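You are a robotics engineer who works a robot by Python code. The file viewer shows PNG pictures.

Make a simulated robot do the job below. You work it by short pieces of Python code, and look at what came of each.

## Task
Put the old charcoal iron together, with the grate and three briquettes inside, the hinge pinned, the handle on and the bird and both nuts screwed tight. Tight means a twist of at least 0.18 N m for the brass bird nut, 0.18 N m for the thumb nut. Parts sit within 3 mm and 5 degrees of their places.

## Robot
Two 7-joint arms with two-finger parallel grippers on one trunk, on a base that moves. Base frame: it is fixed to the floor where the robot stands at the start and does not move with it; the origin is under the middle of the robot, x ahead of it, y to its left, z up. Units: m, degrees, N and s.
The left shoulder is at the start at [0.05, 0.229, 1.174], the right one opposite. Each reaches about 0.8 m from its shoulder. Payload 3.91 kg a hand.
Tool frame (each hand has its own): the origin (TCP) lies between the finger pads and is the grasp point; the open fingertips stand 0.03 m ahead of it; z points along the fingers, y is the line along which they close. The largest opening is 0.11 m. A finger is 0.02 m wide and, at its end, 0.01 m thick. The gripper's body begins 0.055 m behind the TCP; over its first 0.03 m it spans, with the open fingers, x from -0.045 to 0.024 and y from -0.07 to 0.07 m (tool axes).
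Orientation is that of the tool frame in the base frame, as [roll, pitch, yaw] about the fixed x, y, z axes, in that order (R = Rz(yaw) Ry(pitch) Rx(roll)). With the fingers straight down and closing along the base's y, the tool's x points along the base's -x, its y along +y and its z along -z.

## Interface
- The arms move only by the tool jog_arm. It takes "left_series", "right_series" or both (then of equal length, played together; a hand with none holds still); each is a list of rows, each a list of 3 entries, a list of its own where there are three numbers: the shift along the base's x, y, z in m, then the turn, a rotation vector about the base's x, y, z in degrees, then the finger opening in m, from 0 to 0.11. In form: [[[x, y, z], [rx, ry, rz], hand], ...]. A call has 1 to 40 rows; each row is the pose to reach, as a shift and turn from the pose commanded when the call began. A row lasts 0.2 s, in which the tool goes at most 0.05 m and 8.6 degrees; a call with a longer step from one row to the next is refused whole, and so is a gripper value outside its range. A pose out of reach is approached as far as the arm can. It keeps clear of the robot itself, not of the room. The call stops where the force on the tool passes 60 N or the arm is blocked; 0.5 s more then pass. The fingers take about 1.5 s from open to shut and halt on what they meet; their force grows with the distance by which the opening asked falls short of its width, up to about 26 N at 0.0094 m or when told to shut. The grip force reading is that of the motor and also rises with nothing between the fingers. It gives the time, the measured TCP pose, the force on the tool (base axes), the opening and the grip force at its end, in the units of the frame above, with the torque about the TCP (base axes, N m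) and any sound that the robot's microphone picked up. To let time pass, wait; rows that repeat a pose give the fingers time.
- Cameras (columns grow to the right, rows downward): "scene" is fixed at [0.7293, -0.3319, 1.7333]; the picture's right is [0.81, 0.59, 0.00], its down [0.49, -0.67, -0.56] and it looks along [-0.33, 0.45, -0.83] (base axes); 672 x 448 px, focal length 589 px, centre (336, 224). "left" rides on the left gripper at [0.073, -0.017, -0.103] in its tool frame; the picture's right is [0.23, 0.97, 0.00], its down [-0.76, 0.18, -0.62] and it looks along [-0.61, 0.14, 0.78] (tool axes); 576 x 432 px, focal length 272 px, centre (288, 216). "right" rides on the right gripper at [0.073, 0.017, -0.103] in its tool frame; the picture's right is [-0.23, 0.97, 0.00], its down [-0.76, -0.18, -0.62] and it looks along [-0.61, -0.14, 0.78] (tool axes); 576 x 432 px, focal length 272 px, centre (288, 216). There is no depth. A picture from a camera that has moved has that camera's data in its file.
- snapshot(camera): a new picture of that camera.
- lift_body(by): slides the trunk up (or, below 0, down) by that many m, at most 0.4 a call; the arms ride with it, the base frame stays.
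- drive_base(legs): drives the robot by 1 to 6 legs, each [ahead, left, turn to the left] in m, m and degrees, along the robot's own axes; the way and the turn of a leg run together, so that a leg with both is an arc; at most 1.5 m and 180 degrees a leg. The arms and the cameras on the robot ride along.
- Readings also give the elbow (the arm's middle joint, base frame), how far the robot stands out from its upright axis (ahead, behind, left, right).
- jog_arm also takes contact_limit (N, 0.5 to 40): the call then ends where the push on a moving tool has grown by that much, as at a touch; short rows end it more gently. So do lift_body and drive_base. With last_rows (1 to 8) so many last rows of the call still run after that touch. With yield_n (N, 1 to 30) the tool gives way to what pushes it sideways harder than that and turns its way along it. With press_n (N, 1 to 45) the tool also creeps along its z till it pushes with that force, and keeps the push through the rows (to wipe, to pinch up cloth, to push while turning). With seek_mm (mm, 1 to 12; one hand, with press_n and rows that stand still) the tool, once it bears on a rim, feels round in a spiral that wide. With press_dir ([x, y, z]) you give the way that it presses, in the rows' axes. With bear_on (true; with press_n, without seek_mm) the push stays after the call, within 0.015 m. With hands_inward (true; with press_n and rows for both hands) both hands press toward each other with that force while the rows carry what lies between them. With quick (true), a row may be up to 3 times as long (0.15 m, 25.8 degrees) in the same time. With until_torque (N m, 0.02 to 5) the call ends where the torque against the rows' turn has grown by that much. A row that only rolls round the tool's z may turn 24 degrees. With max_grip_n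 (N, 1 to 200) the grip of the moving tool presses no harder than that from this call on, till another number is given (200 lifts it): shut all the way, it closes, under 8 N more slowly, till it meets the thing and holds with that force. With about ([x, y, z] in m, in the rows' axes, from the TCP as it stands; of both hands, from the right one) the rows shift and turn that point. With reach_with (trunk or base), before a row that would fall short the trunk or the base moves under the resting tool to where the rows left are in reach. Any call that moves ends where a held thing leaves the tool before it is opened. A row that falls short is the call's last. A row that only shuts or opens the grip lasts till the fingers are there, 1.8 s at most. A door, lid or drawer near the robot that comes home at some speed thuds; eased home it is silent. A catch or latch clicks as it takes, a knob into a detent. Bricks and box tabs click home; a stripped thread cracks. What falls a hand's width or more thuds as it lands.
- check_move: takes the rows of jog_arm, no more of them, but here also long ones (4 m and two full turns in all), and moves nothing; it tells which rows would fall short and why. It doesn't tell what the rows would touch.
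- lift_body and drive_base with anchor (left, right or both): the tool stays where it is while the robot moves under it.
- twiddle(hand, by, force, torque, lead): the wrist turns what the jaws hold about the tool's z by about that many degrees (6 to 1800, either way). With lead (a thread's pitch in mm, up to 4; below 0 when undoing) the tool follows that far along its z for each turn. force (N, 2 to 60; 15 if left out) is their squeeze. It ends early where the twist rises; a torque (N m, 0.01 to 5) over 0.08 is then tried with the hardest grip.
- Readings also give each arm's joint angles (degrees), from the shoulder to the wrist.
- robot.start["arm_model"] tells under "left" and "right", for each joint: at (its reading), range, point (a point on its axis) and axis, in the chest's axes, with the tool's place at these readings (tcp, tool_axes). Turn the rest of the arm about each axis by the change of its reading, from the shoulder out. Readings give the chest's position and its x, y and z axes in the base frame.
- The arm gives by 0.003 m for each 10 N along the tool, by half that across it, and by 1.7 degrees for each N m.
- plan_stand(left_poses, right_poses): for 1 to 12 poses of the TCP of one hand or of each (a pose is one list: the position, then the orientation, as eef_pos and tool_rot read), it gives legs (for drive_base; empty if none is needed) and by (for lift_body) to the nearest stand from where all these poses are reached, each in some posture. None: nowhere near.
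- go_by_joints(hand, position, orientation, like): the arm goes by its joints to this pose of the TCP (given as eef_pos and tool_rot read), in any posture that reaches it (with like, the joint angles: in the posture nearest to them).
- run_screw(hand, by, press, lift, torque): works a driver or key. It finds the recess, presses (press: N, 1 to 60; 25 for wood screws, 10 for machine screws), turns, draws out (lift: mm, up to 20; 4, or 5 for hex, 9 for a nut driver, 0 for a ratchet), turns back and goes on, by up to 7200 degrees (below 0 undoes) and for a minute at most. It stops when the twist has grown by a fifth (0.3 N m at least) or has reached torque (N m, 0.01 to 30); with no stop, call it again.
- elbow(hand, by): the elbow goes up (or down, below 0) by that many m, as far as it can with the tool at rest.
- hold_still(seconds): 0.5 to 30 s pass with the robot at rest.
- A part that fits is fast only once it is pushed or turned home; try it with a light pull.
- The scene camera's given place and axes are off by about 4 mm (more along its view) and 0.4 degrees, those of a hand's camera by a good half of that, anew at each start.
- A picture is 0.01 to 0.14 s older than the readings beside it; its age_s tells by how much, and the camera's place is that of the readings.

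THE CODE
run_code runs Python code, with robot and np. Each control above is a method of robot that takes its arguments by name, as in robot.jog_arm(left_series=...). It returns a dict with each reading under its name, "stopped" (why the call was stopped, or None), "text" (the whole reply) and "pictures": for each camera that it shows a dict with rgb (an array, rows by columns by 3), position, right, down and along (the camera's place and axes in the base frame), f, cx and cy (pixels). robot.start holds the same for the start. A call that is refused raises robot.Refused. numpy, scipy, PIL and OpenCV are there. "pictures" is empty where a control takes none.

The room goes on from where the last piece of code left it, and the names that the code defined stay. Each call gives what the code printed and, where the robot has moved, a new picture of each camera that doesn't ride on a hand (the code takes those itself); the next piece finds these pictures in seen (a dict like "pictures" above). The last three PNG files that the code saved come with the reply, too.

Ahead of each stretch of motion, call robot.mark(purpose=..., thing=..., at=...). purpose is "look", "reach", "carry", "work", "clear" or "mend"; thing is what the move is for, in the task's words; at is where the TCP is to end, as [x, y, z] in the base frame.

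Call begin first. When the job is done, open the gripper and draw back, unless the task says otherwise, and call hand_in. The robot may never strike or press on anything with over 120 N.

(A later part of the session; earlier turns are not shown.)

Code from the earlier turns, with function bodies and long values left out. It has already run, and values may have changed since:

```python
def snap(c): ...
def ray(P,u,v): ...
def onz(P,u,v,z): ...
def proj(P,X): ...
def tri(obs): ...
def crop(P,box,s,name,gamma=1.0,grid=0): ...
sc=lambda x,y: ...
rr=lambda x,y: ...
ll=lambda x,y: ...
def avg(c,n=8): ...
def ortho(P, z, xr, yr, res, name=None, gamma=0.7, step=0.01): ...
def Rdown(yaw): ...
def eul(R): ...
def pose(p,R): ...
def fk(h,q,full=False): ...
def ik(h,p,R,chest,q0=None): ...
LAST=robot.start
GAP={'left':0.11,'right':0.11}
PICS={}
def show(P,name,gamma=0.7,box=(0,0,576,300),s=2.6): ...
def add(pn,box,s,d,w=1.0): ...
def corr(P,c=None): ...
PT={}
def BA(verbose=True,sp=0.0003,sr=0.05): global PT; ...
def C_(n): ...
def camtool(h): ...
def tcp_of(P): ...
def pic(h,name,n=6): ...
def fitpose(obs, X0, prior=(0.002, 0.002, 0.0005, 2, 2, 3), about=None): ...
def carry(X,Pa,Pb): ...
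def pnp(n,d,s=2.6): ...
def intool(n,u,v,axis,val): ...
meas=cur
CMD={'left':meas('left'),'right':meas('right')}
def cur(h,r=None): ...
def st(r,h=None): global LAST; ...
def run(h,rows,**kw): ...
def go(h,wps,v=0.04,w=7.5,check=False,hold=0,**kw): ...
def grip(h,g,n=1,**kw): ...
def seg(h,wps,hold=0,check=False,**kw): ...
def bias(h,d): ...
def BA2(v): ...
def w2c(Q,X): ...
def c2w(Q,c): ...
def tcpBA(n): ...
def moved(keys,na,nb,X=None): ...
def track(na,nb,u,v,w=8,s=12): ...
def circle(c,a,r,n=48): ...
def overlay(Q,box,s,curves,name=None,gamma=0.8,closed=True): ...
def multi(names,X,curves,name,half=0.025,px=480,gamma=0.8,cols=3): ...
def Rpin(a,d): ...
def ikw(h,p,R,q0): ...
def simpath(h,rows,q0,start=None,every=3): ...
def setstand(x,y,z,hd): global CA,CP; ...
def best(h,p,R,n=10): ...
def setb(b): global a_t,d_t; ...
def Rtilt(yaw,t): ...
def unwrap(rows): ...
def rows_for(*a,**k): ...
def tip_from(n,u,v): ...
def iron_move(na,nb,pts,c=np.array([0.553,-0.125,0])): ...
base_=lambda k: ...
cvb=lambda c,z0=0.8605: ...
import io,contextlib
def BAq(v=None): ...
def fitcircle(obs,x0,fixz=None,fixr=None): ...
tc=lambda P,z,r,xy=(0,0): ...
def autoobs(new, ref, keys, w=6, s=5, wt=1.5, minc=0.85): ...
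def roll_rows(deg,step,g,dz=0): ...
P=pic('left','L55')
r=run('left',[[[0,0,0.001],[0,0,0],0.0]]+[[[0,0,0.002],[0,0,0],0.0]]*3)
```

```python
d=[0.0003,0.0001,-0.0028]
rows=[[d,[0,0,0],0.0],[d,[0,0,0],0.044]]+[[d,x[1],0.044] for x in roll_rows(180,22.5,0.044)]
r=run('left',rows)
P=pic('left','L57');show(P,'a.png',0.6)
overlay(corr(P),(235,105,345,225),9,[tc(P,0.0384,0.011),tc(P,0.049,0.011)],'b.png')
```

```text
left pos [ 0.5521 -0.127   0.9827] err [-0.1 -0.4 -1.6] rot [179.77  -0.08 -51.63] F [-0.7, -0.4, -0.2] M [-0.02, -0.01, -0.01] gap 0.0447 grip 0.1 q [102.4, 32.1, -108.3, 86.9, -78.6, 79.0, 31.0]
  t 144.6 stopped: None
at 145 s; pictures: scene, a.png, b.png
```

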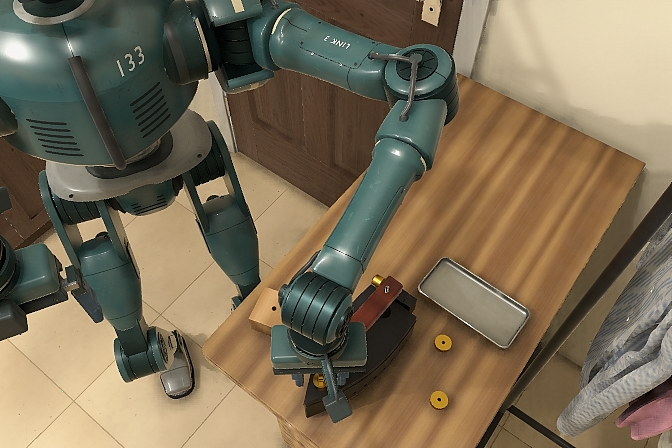

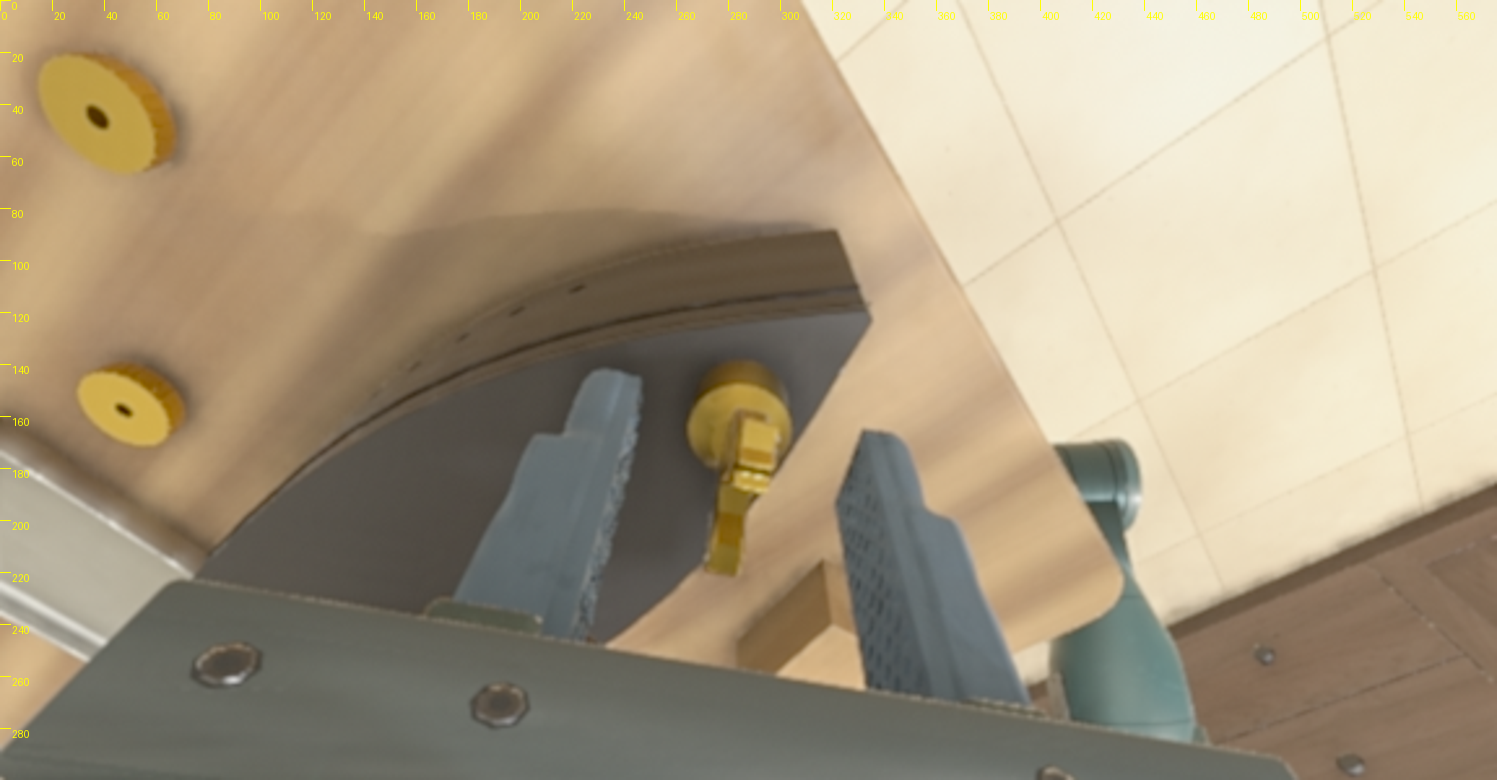

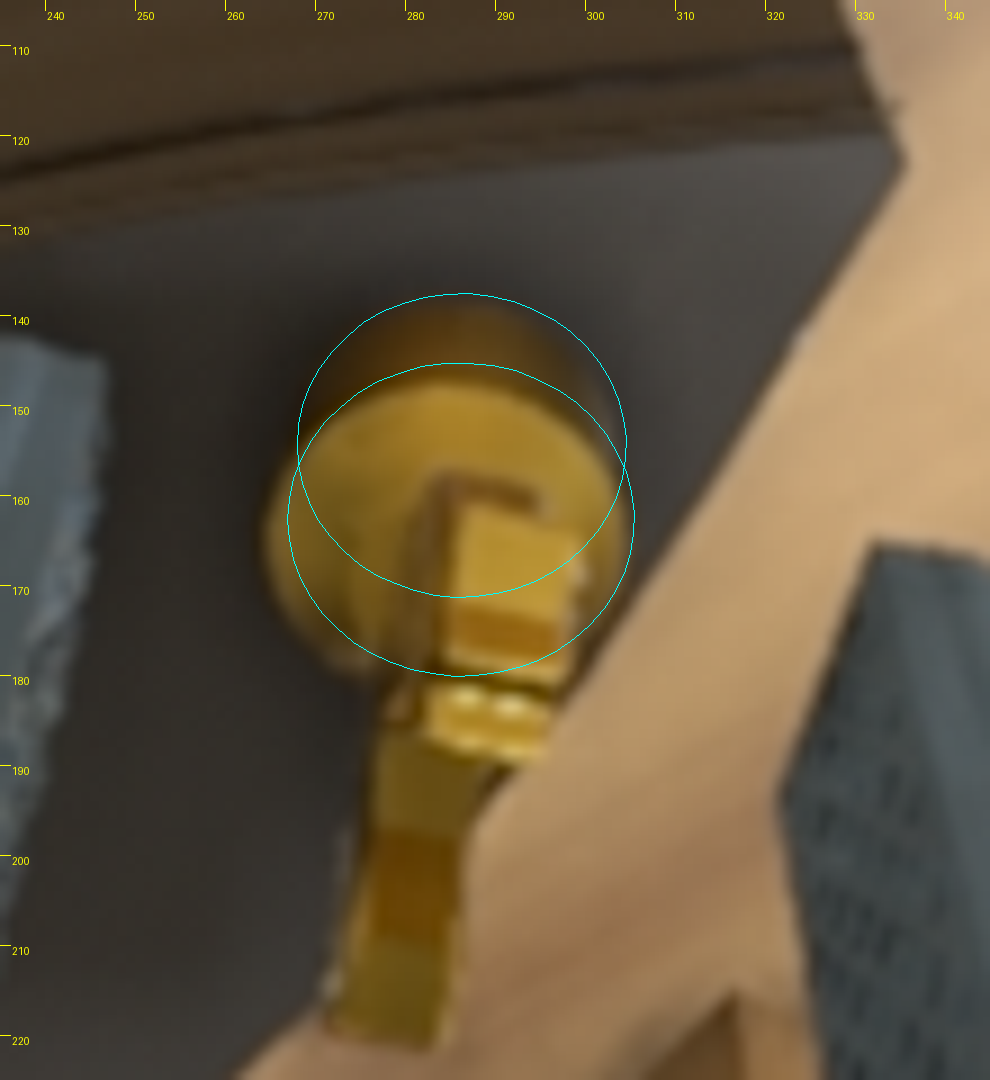

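```python
TURN={'bird':300}
def quiet(f,*a,**k):
    with contextlib.redirect_stdout(io.StringIO()): return f(*a,**k)
def brief(r,tag):
    extra=[l for l in r['text'].split('\n') if any(w in l.lower() for w in ('sound','click','crack','thud','heard'))]
    print(tag,'pos',meas('left')[0],'F',r['left_force'],'Mz',r['left_moment'][2],'gap',r['left_finger_gap'],'j7',r['left_joint angles'][6],'t',r['t'],r['stopped'] or '',extra or '')
def bird_stroke(deg,step,pitch=0.001,d=(0,0,0),back=True,lim=0.12):
    d=list(d)
    if back: rows=[[[0,0,0],[0,0,0],0.044]]+[[d,x[1],0.044] for x in roll_rows(180,22.5,0.044)]+[[d,[0,0,180],0.0]]
    else: rows=[[d,[0,0,0],0.035],[d,[0,0,0],0.0]]
    r=quiet(run,'left',rows);brief(r,'grip')
    if r['stopped'] or not 0.005<r['left_finger_gap']<0.009: return r,False
    r=quiet(run,'left',roll_rows(-deg,step,0.0,-pitch*deg/360),until_torque=lim);brief(r,'turn')
    if r['stopped'] is None: TURN['bird']+=deg
    return r,r['stopped'] is None
r,ok=bird_stroke(120,15,d=(0,0.0008,0.0005),back=False);pic('left','B0')
if ok: r,ok=bird_stroke(180,15);pic('left','B1')
if ok: r,ok=bird_stroke(180,15);pic('left','B2')
print(TURN)
show(PICS['B0'],'a.png',0.6);show(pic('left','tmp'),'b.png',0.6)
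```

```text
grip pos [ 0.5529 -0.1253  0.9826] F [-1.1, -0.7, -0.4] Mz 0.0 gap 0.0066 j7 30.5 t 145.7  
turn pos [ 0.5532 -0.1266  0.9823] F [-0.4, -0.5, -0.1] Mz 0.0 gap 0.0065 j7 -88.9 t 147.7  
grip pos [ 0.5536 -0.1262  0.9839] F [0.6, -1.8, -0.8] Mz 0.01 gap 0.0065 j7 90.6 t 151.7  
turn pos [ 0.5526 -0.1261  0.9802] F [1.6, -2.9, -0.5] Mz 0.02 gap 0.0065 j7 -88.8 t 154.6  
grip pos [ 0.5537 -0.1269  0.9834] F [0.4, -0.4, 0.4] Mz -0.03 gap 0.0065 j7 90.8 t 158.1  
turn pos [ 0.5526 -0.1274  0.9823] F [0.1, -3.7, -0.5] Mz 0.05 gap 0.0065 j7 -89.0 t 160.9  
{'bird': 780}
at 161 s; pictures: scene, a.png, b.png
```

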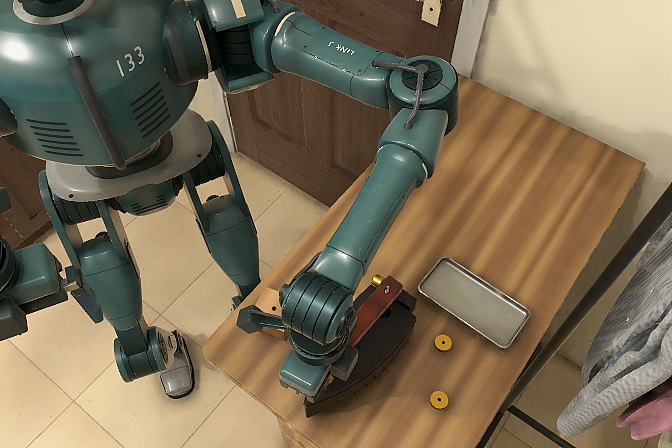

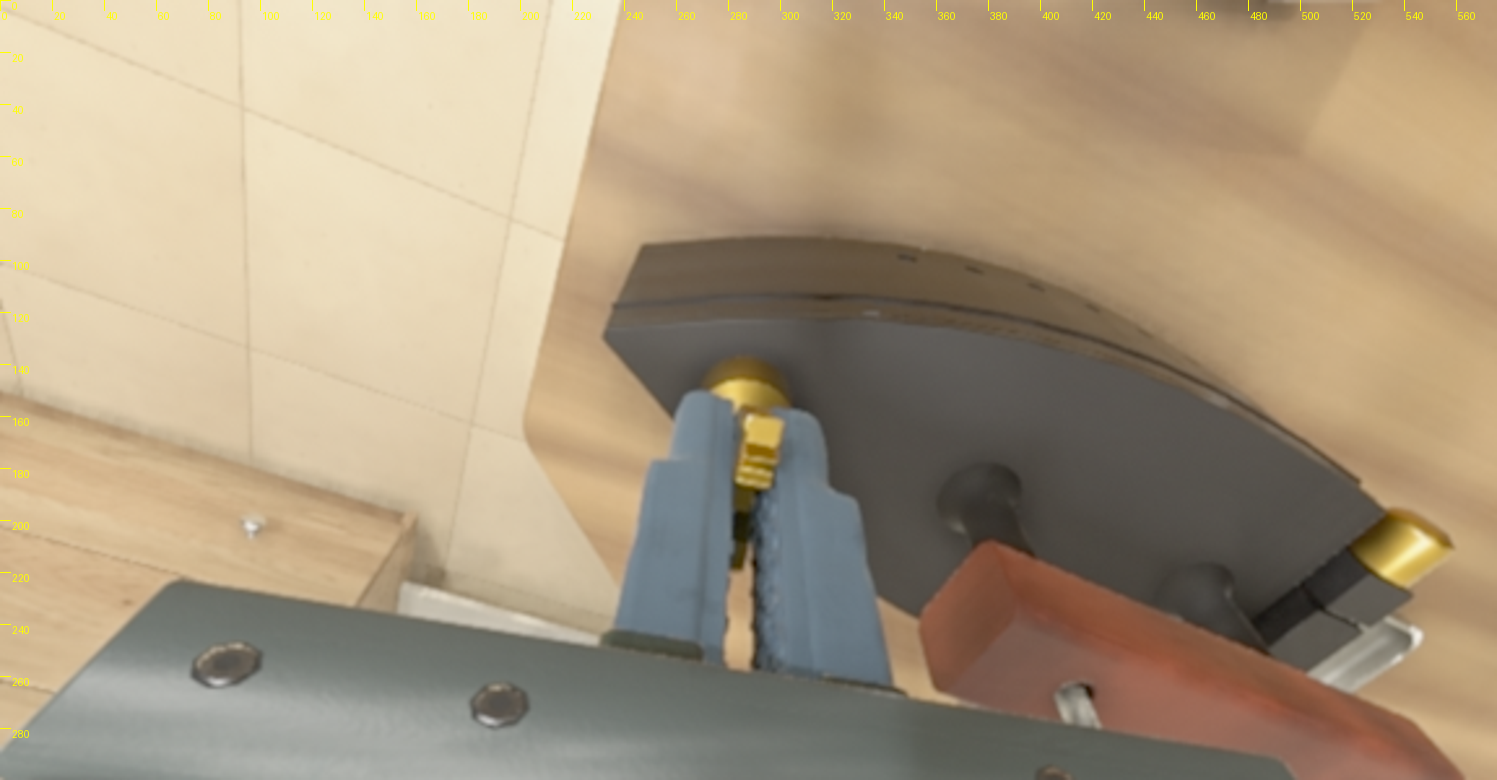

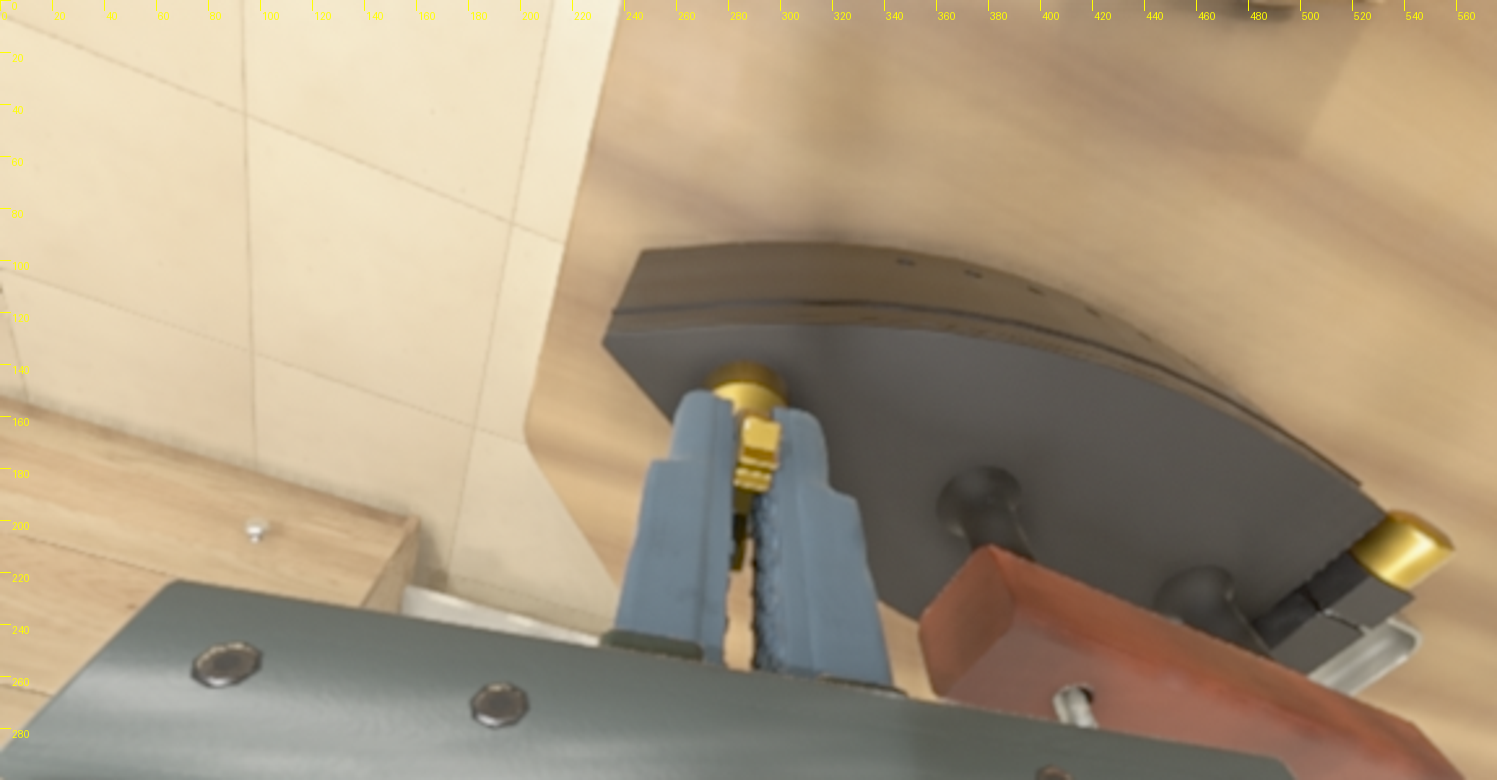

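```python
print(TURN, CMD['left'], GAP)
print(meas('left'))
```

```text
{'bird': 780} (array([ 0.5523, -0.1258,  0.9835]), Rotation.from_matrix(array([[-0.9903, -0.1392, -0.    ],
                            [-0.1392,  0.9903,  0.    ],
                            [ 0.    ,  0.    , -1.    ]]))) {'left': 0.0, 'right': 0.11}
(array([ 0.5526, -0.1274,  0.9823]), Rotation.from_matrix(array([[-0.9908, -0.1356, -0.0026],
                            [-0.1356,  0.9908, -0.0023],
                            [ 0.0029, -0.002 , -1.    ]])))
at 161 s; pictures: none, as the robot has not moved
```

```python
P=pic('left','B3');show(P,'b3.png')
robot.mark(purpose='work',thing='brass bird nut',at=[0.553,-0.126,0.981])
r,ok=bird_stroke(180,15,d=(0,-0.0004,0))
if ok: r,ok=bird_stroke(180,15)
print(TURN,CMD['left'][0],meas('left')[0])
P=pic('left','B4');show(P,'b4.png')
```

```text
grip pos [ 0.5535 -0.1268  0.9827] F [0.0, 0.3, 1.1] Mz 0.03 gap 0.0065 j7 90.6 t 164.7  
turn pos [ 0.5525 -0.1257  0.983 ] F [0.8, -0.3, 2.8] Mz 0.02 gap 0.0065 j7 -88.9 t 167.6  
grip pos [ 0.5535 -0.1263  0.9832] F [0.1, 0.3, -0.8] Mz 0.0 gap 0.0065 j7 90.4 t 171.1  
turn pos [ 0.5548 -0.1253  0.9815] F [-0.7, 0.5, 1.8] Mz 0.01 gap 0.0065 j7 -88.9 t 174.0  
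{'bird': 1140} [ 0.5523 -0.1262  0.9825] [ 0.5548 -0.1253  0.9815]
at 174 s; pictures: scene, b3.png, b4.png
```

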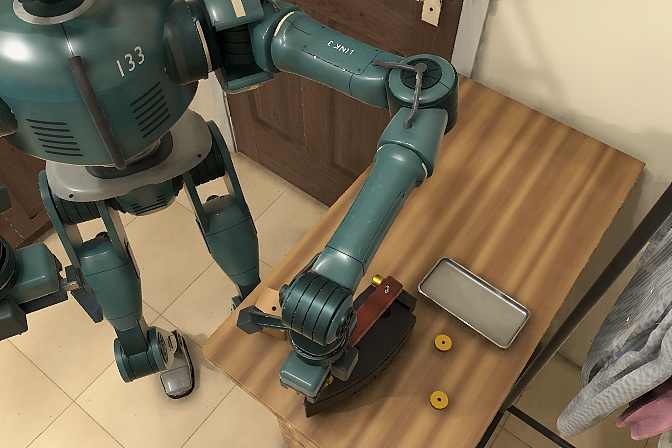

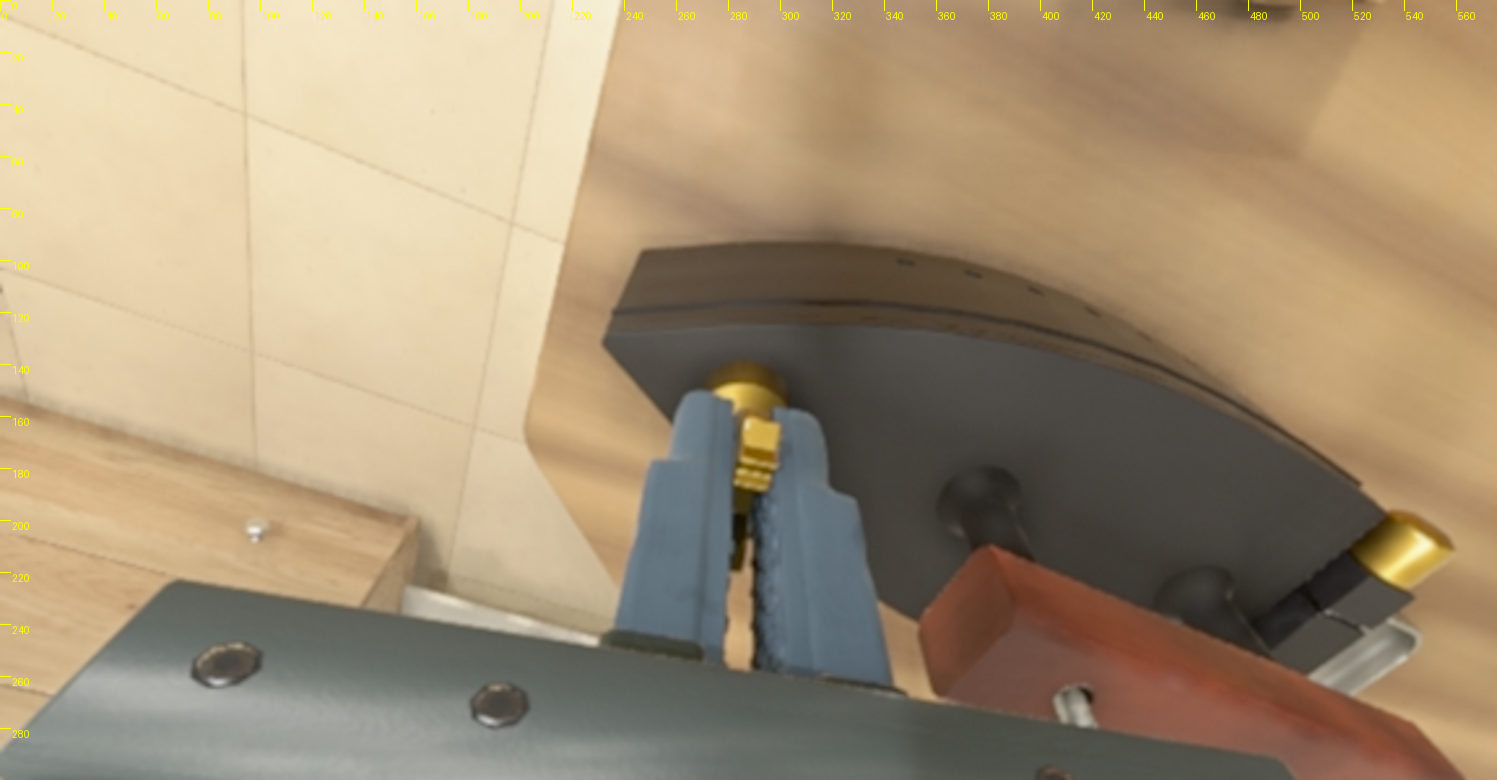

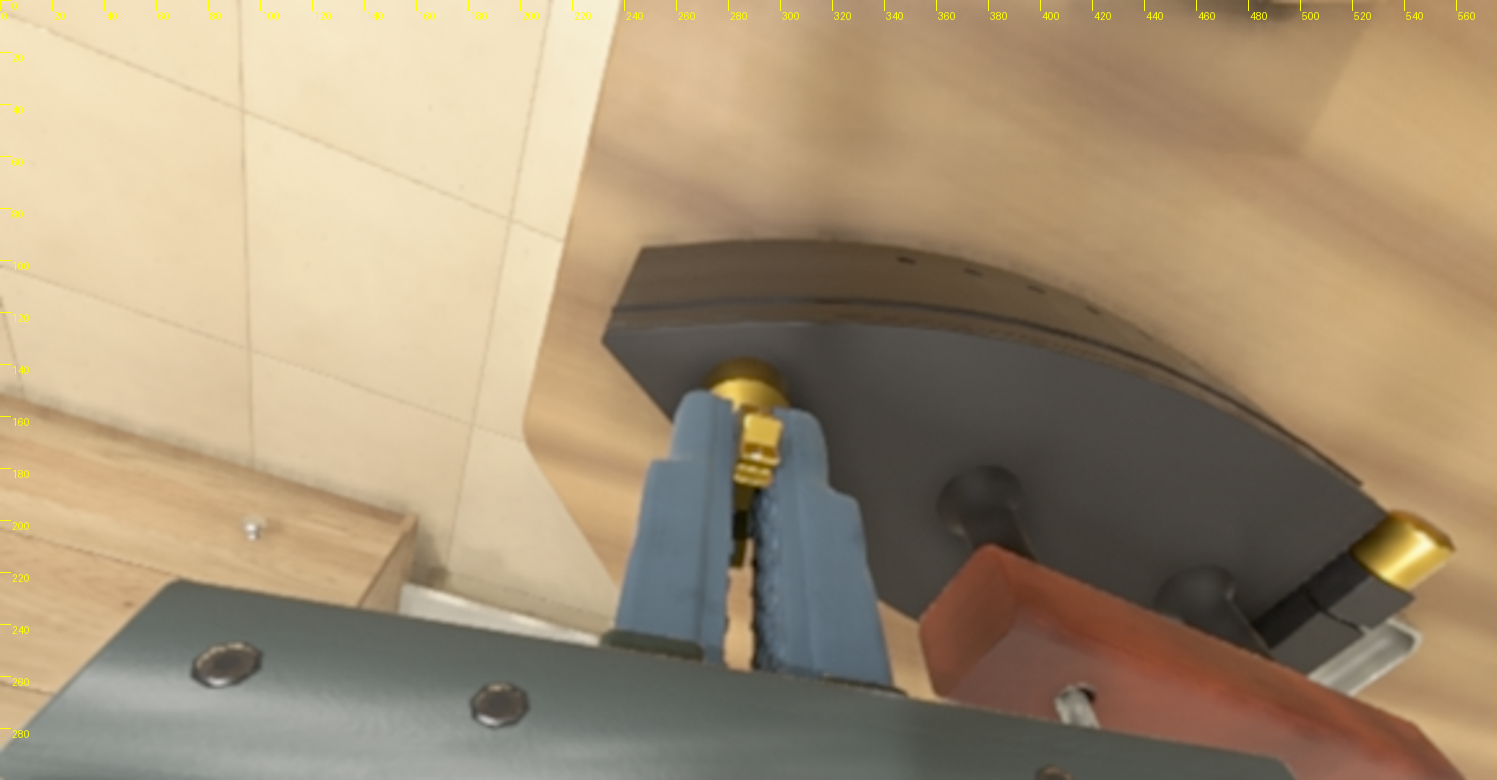

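```python
for i in range(2):
    r,ok=bird_stroke(180,13)
    if not ok: break
print(TURN,CMD['left'][0],meas('left')[0])
P=pic('left','B5');crop(P,(220,80,400,215),7,'b5.png',0.7)
crop(PICS['B4'],(220,80,400,215),7,'b4.png',0.7)
```

```text
grip pos [ 0.5532 -0.1246  0.983 ] F [-0.2, -1.1, 0.3] Mz 0.02 gap 0.0065 j7 90.9 t 177.5  
turn pos [ 0.5543 -0.1265  0.981 ] F [1.0, 0.6, 0.2] Mz -0.03 gap 0.0065 j7 -88.8 t 180.7  
grip pos [ 0.553  -0.1249  0.9806] F [1.1, -1.2, -0.2] Mz 0.01 gap 0.0065 j7 90.5 t 184.5  
turn pos [ 0.5535 -0.1266  0.9812] F [-0.4, -0.4, 0.3] Mz -0.12 gap 0.0065 j7 -37.0 t 187.2 stopped in row 12 (left hand): the torque grew by the amount asked; the commanded pose is now the measured one 
{'bird': 1320} [ 0.5535 -0.1266  0.9812] [ 0.5535 -0.1266  0.9812]
at 187 s; pictures: scene, b5.png, b4.png
```

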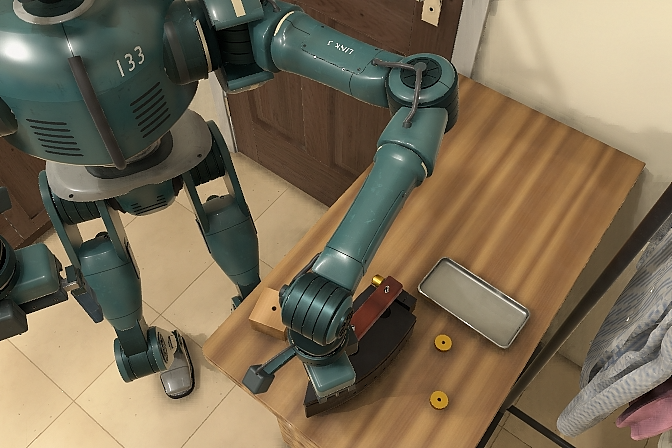

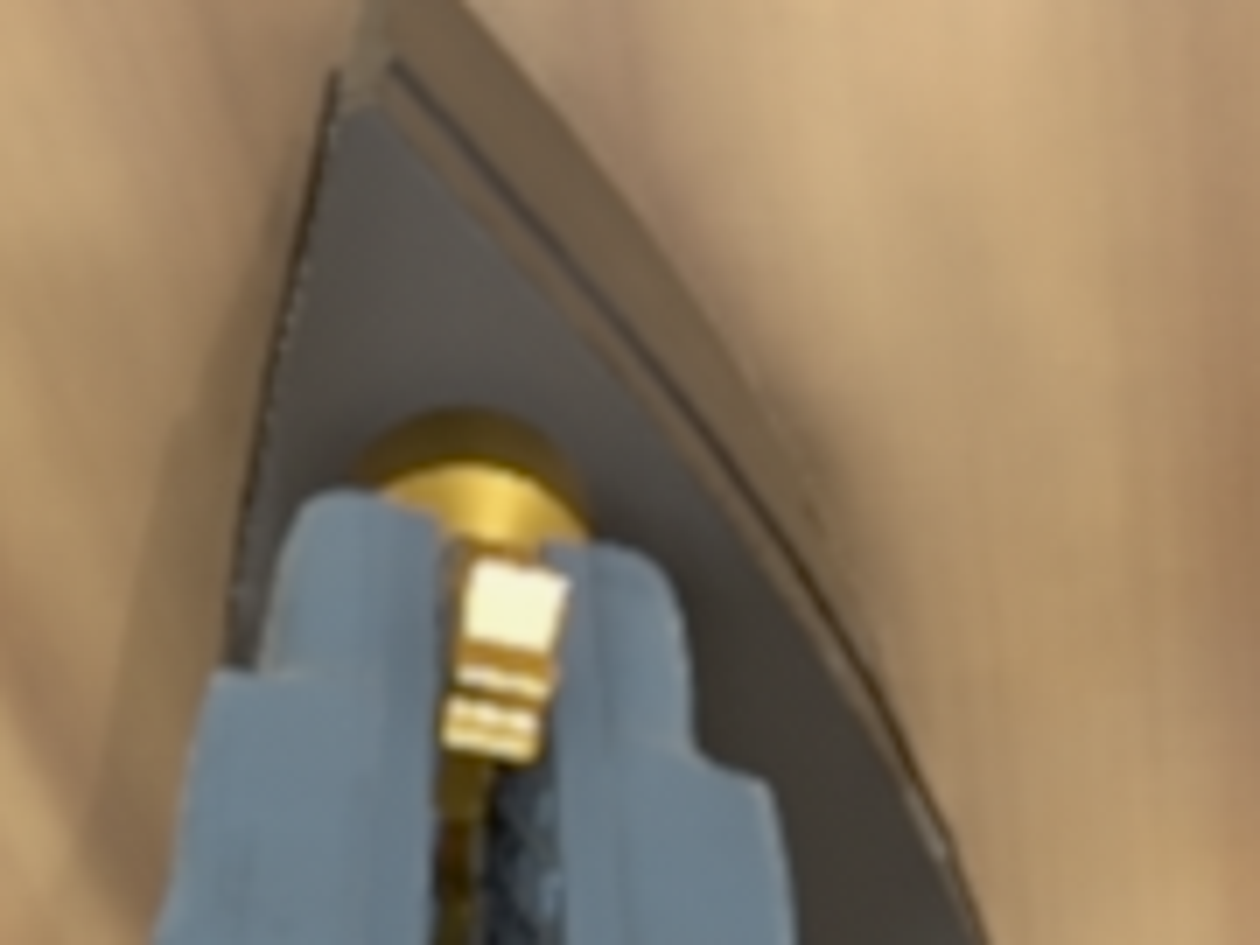

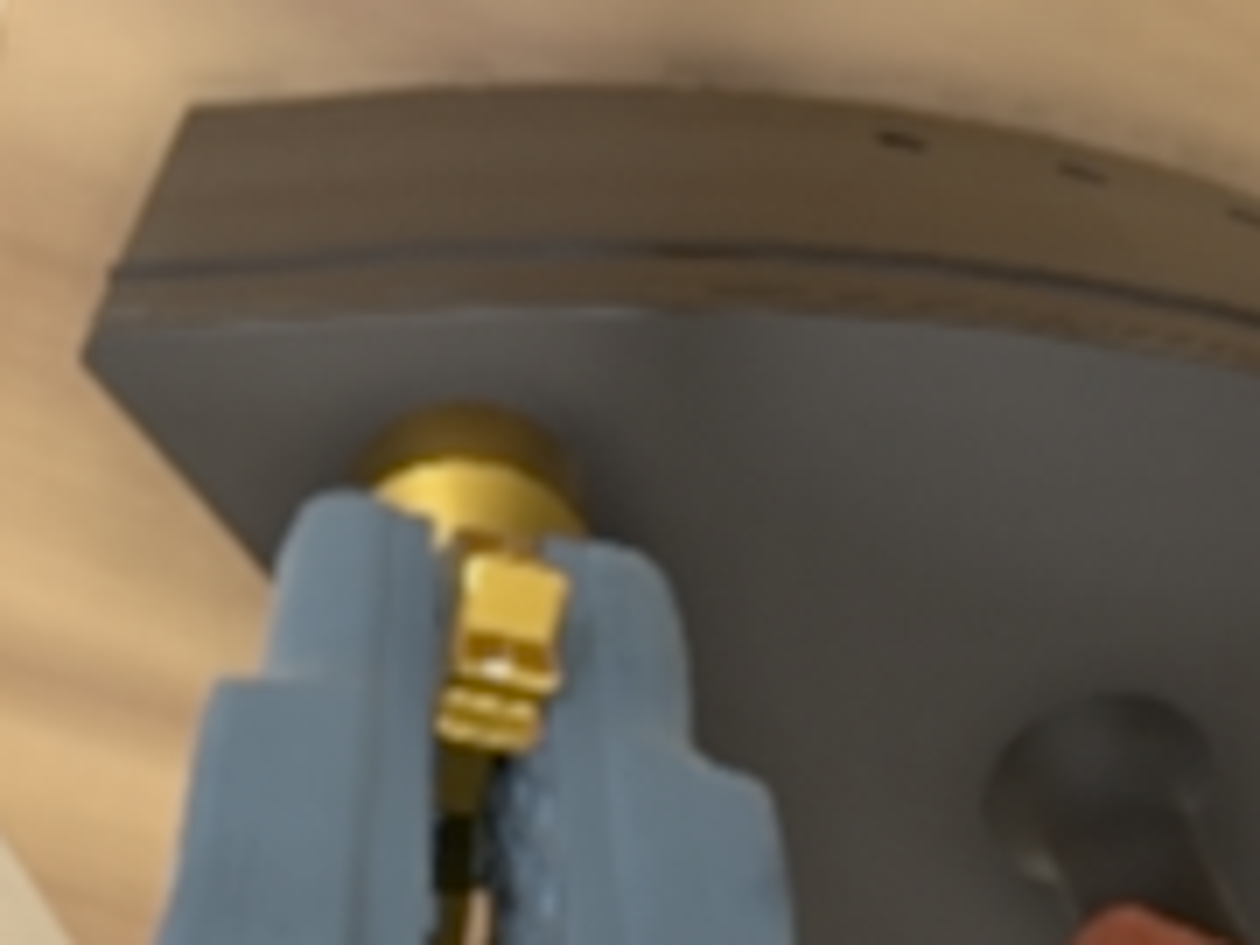

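```python
print(LAST['text'])
TURN['bird']+=128
rows=roll_rows(-16,1.6,0.0);rows+=[rows[-1]]*2
r=run('left',rows,until_torque=0.36)
print(r['text'])
```

```text
t: 187.2
left_eef_pos: [0.5524, -0.1276, 0.9804]
left_tool_rot: [180.0, -0.1, -120.3]
left_force: [-0.4, -0.4, 0.3]
left_moment: [0.0, 0.03, -0.12]
left_finger_gap: 0.0065
left_gripper_force: 26.5
left_joint angles: [98.9, 32.9, -103.6, 87.0, -81.9, 81.7, -37.0]
left_elbow: [0.4983, 0.1674, 1.2092]
right_eef_pos: [0.3067, -0.3107, 1.1421]
right_tool_rot: [179.9, 0.0, 149.3]
right_force: [0.0, -0.7, 0.7]
right_moment: [0.03, -0.03, 0.03]
right_finger_gap: 0.1099
right_gripper_force: 0.1
right_joint angles: [100.3, 35.9, -72.4, 107.2, -74.1, 109.6, -104.5]
right_elbow: [0.0935, -0.4982, 1.227]
left joints allow a turn about the tool's z of: [130.0, -210.0]
trunk travel left (down, up): [-0.393, 0.11]
robot x, y, heading: [0.0324, 0.0004, -30.5]
stands out: [0.571, 0.295, 0.45, 0.461]
chest position: [0.0303, 0.0007, 1.1727]
chest axes: [[0.8608, -0.509, 0.0], [0.509, 0.8608, 0.0], [0.0, 0.0, 1.0]]
stopped in row 12 (left hand): the torque grew by the amount asked; the commanded pose is now the measured one
left pos [ 0.5538 -0.1264  0.9808] err [0. 0. 0.] rot [-179.88   -0.09 -134.61] F [0.1, -0.3, 0.0] M [0.07, -0.06, 0.1] gap 0.0065 grip 26.2 q [98.3, 33.0, -102.7, 87.0, -82.5, 82.2, -51.3]
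  t 192.5 stopped: stopped in row 11 (left hand): the torque grew by the amount asked; the commanded pose is now the measured one
t: 192.5
left_eef_pos: [0.5523, -0.1277, 0.9804]
left_tool_rot: [-179.9, -0.1, -134.5]
left_force: [0.1, -0.3, 0.0]
left_moment: [0.07, -0.06, 0.1]
left_finger_gap: 0.0065
left_gripper_force: 26.2
left_joint angles: [98.3, 33.0, -102.7, 87.0, -82.5, 82.2, -51.3]
left_elbow: [0.498, 0.1672, 1.2083]
right_eef_pos: [0.3067, -0.3107, 1.1421]
right_tool_rot: [179.9, 0.0, 149.3]
right_force: [-0.6, -1.0, 0.4]
right_moment: [0.02, -0.02, 0.0]
right_finger_gap: 0.1099
right_gripper_force: 0.1
right_joint angles: [100.4, 35.9, -72.4, 107.2, -74.1, 109.6, -104.5]
right_elbow: [0.0935, -0.4982, 1.227]
left joints allow a turn about the tool's z of: [120.0, -220.0]
trunk travel left (down, up): [-0.393, 0.11]
robot x, y, heading: [0.0324, 0.0004, -30.5]
stands out: [0.575, 0.295, 0.45, 0.461]
chest position: [0.0304, 0.0007, 1.1727]
chest axes: [[0.8607, -0.509, 0.0], [0.509, 0.8607, 0.0], [0.0, 0.0, 1.0]]
stopped in row 11 (left hand): the torque grew by the amount asked; the commanded pose is now the measured one
at 192 s; pictures: scene
```

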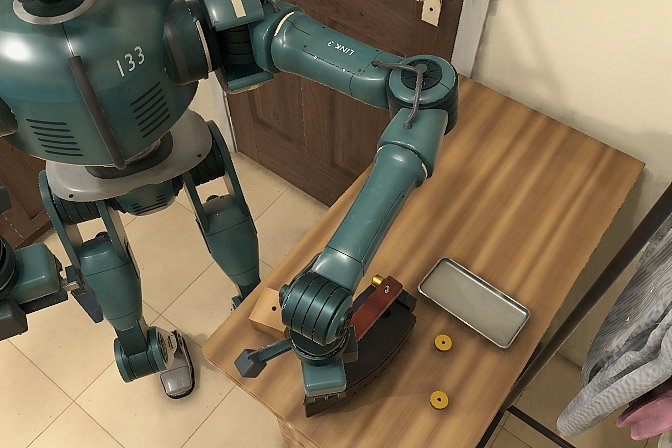

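```python
P0=pic('left','B6')
rows=roll_rows(-5,1.0,0.0);rows+=[rows[-1]]*4
r=run('left',rows,until_torque=0.3)
P=pic('left','B7');crop(P,(220,80,400,215),7,'b7.png',0.7)
```

```text
left pos [ 0.5522 -0.1254  0.98  ] err [0. 0. 0.] rot [-179.93   -0.11 -135.73] F [-0.5, 0.6, 0.3] M [0.01, 0.0, 0.08] gap 0.0065 grip 25.6 q [98.3, 33.0, -102.6, 87.0, -82.5, 82.3, -52.5]
  t 193.6 stopped: stopped in row 3 (left hand): the torque grew by the amount asked; the commanded pose is now the measured one
at 194 s; pictures: scene, b7.png
```

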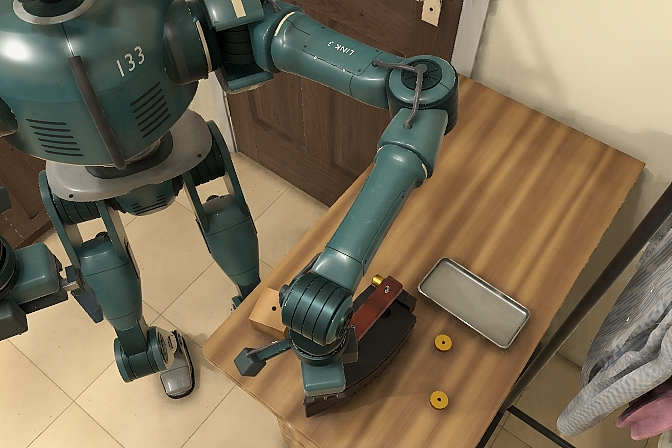

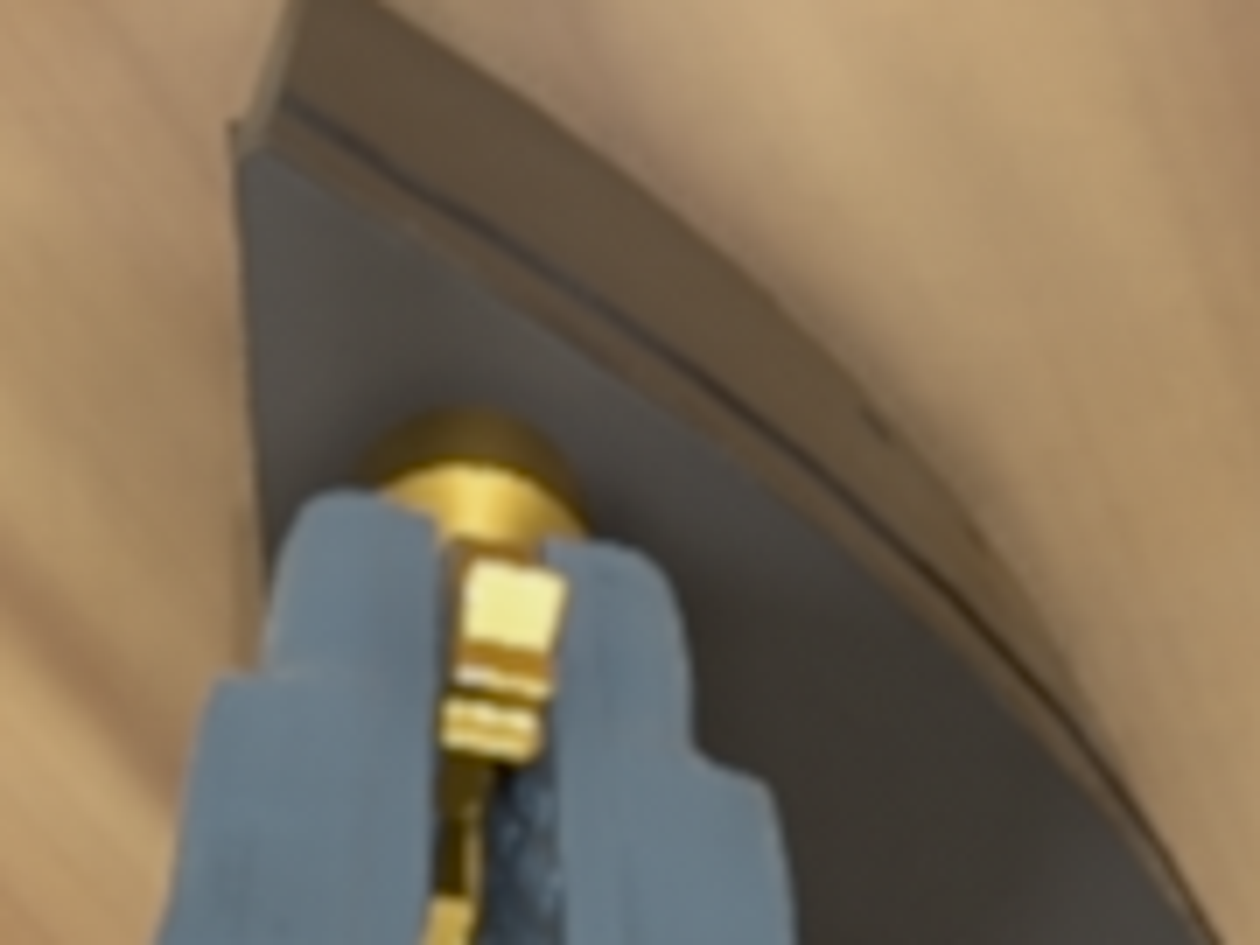

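```python
rows=[[[0,0,0],[0,0,-0.6],0.0]]+[[[0,0,0],[0,0,-1.1],0.0]]*3
r=run('left',rows)
print([k for k in PICS])
```

```text
left pos [ 0.5524 -0.1275  0.9795] err [ 0.2 -2.  -0.6] rot [ 179.93   -0.13 -136.13] F [-1.8, 3.2, -0.3] M [-0.02, -0.03, 0.29] gap 0.0065 grip 25.5 q [98.2, 32.9, -102.6, 86.8, -82.5, 82.3, -52.9]
  t 194.4 stopped: None
  > left_mean force: [-1.89, 2.29, -0.31]
  > right_mean force: [0.14, -0.12, 0.08]
['L0', 'R0', 'S0', 'L1', 'L2', 'L3', 'S3', 'L4', 'L5', 'L6', 'L7', 'S7', 'L8', 'L9', 'L10', 'L11', 'S11', 'L12', 'L13', 'L14', 'L15', 'L16', 'L17', 'L18', 'L19', 'L20', 'L21', 'L22', 'L23', 'L24', 'L25', 'L26', 'S26', 'L27', 'L28', 'S28', 'L29', 'S29', 'L30', 'L31', 'L32', 'L33', 'S33', 'L34', 'S34', 'L35', 'S35', 'L36', 'L37', 'L38', 'S38', 'L39', 'S39', 'L40', 'S40', 'L41', 'L42', 'S42', 'L43', 'L44', 'L45', 'S45', 'L46', 'S46', 'L47', 'L48', 'L49', 'L50', 'L51', 'L52', 'L53', 'L54', 'L55', 'S55', 'L56', 'L57', 'B0', 'B1', 'B2', 'tmp', 'B3', 'B4', 'B5', 'B6', 'B7']
at 194 s; pictures: scene
```

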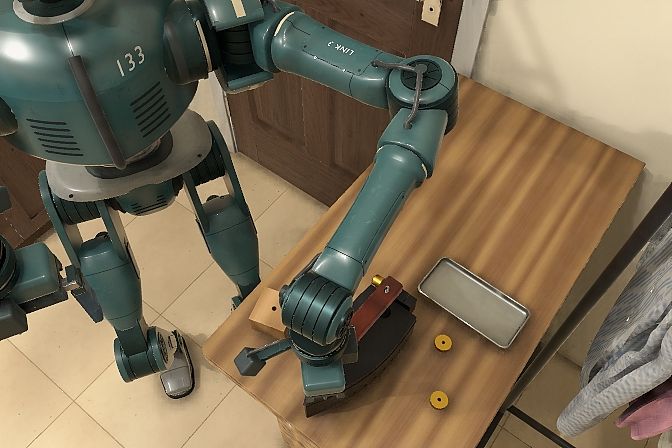

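```python
p0=CMD['left'][0]
print(p0,PT['n1'],PT['n2'])
wps=[(p0+[0,0,0.035],None,0.044),((0.575,-0.122,1.045),Rdown(60),0.046),((0.665,-0.05,1.02),Rdown(110),0.046),((0.694,-0.0284,0.925),Rdown(135),0.046)]
go('left',wps,check=True)
```

```text
[ 0.5522 -0.1254  0.98  ] [0.6539 0.0519 0.8725] [ 0.6941 -0.0286  0.8725]
15 every row is in reach
at 194 s; pictures: scene
```

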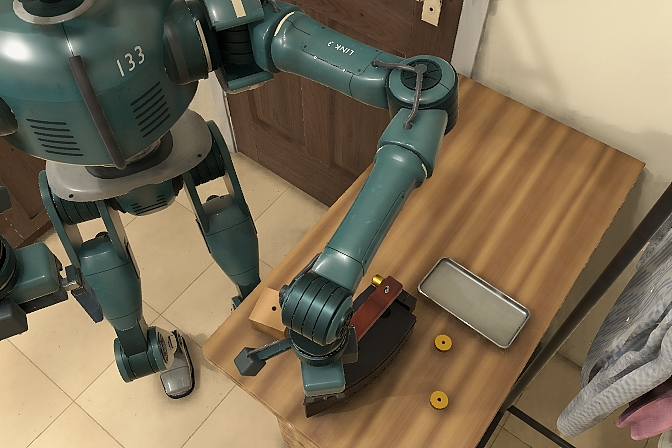

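```python
robot.mark(purpose='clear',thing='brass bird nut',at=[0.553,-0.126,1.015])
r=grip('left',0.03,1)
robot.mark(purpose='reach',thing='thumb nut',at=[0.694,-0.0285,0.8935])
wps=[(p0+[0,0,0.04],None,0.044),((0.575,-0.124,1.048),Rdown(60),0.046),((0.665,-0.05,1.02),Rdown(110),0.046),((0.694,-0.0285,0.915),Rdown(135),0.046)]
r=go('left',wps)
P=pic('left','L60');show(P,'l60.png');S=pic('scene','S60');crop(S,(270,250,470,430),6,'s60.png',0.7)
```

```text
left pos [ 0.5538 -0.127   0.9798] err [ 1.5 -1.5 -0.3] rot [-179.97   -0.1  -136.72] F [0.7, 0.7, 0.3] M [-0.01, 0.04, -0.01] gap 0.0303 grip 0.1 q [98.2, 32.9, -102.5, 86.8, -82.5, 82.4, -53.4]
  t 195.2 stopped: None
  > left_mean force: [-0.8, 0.73, 0.29]
  > right_mean force: [-0.22, 0.12, 0.2]
left pos [ 0.6956 -0.029   0.9166] err [ 1.6 -0.5  1.6] rot [179.96   0.01 -45.01] F [-0.6, 0.7, -0.3] M [0.01, 0.0, -0.01] gap 0.0443 grip 0.0 q [91.1, 37.4, -106.9, 60.2, -80.9, 76.3, 7.1]
  t 198.8 stopped: None
at 199 s; pictures: scene, l60.png, s60.png
```

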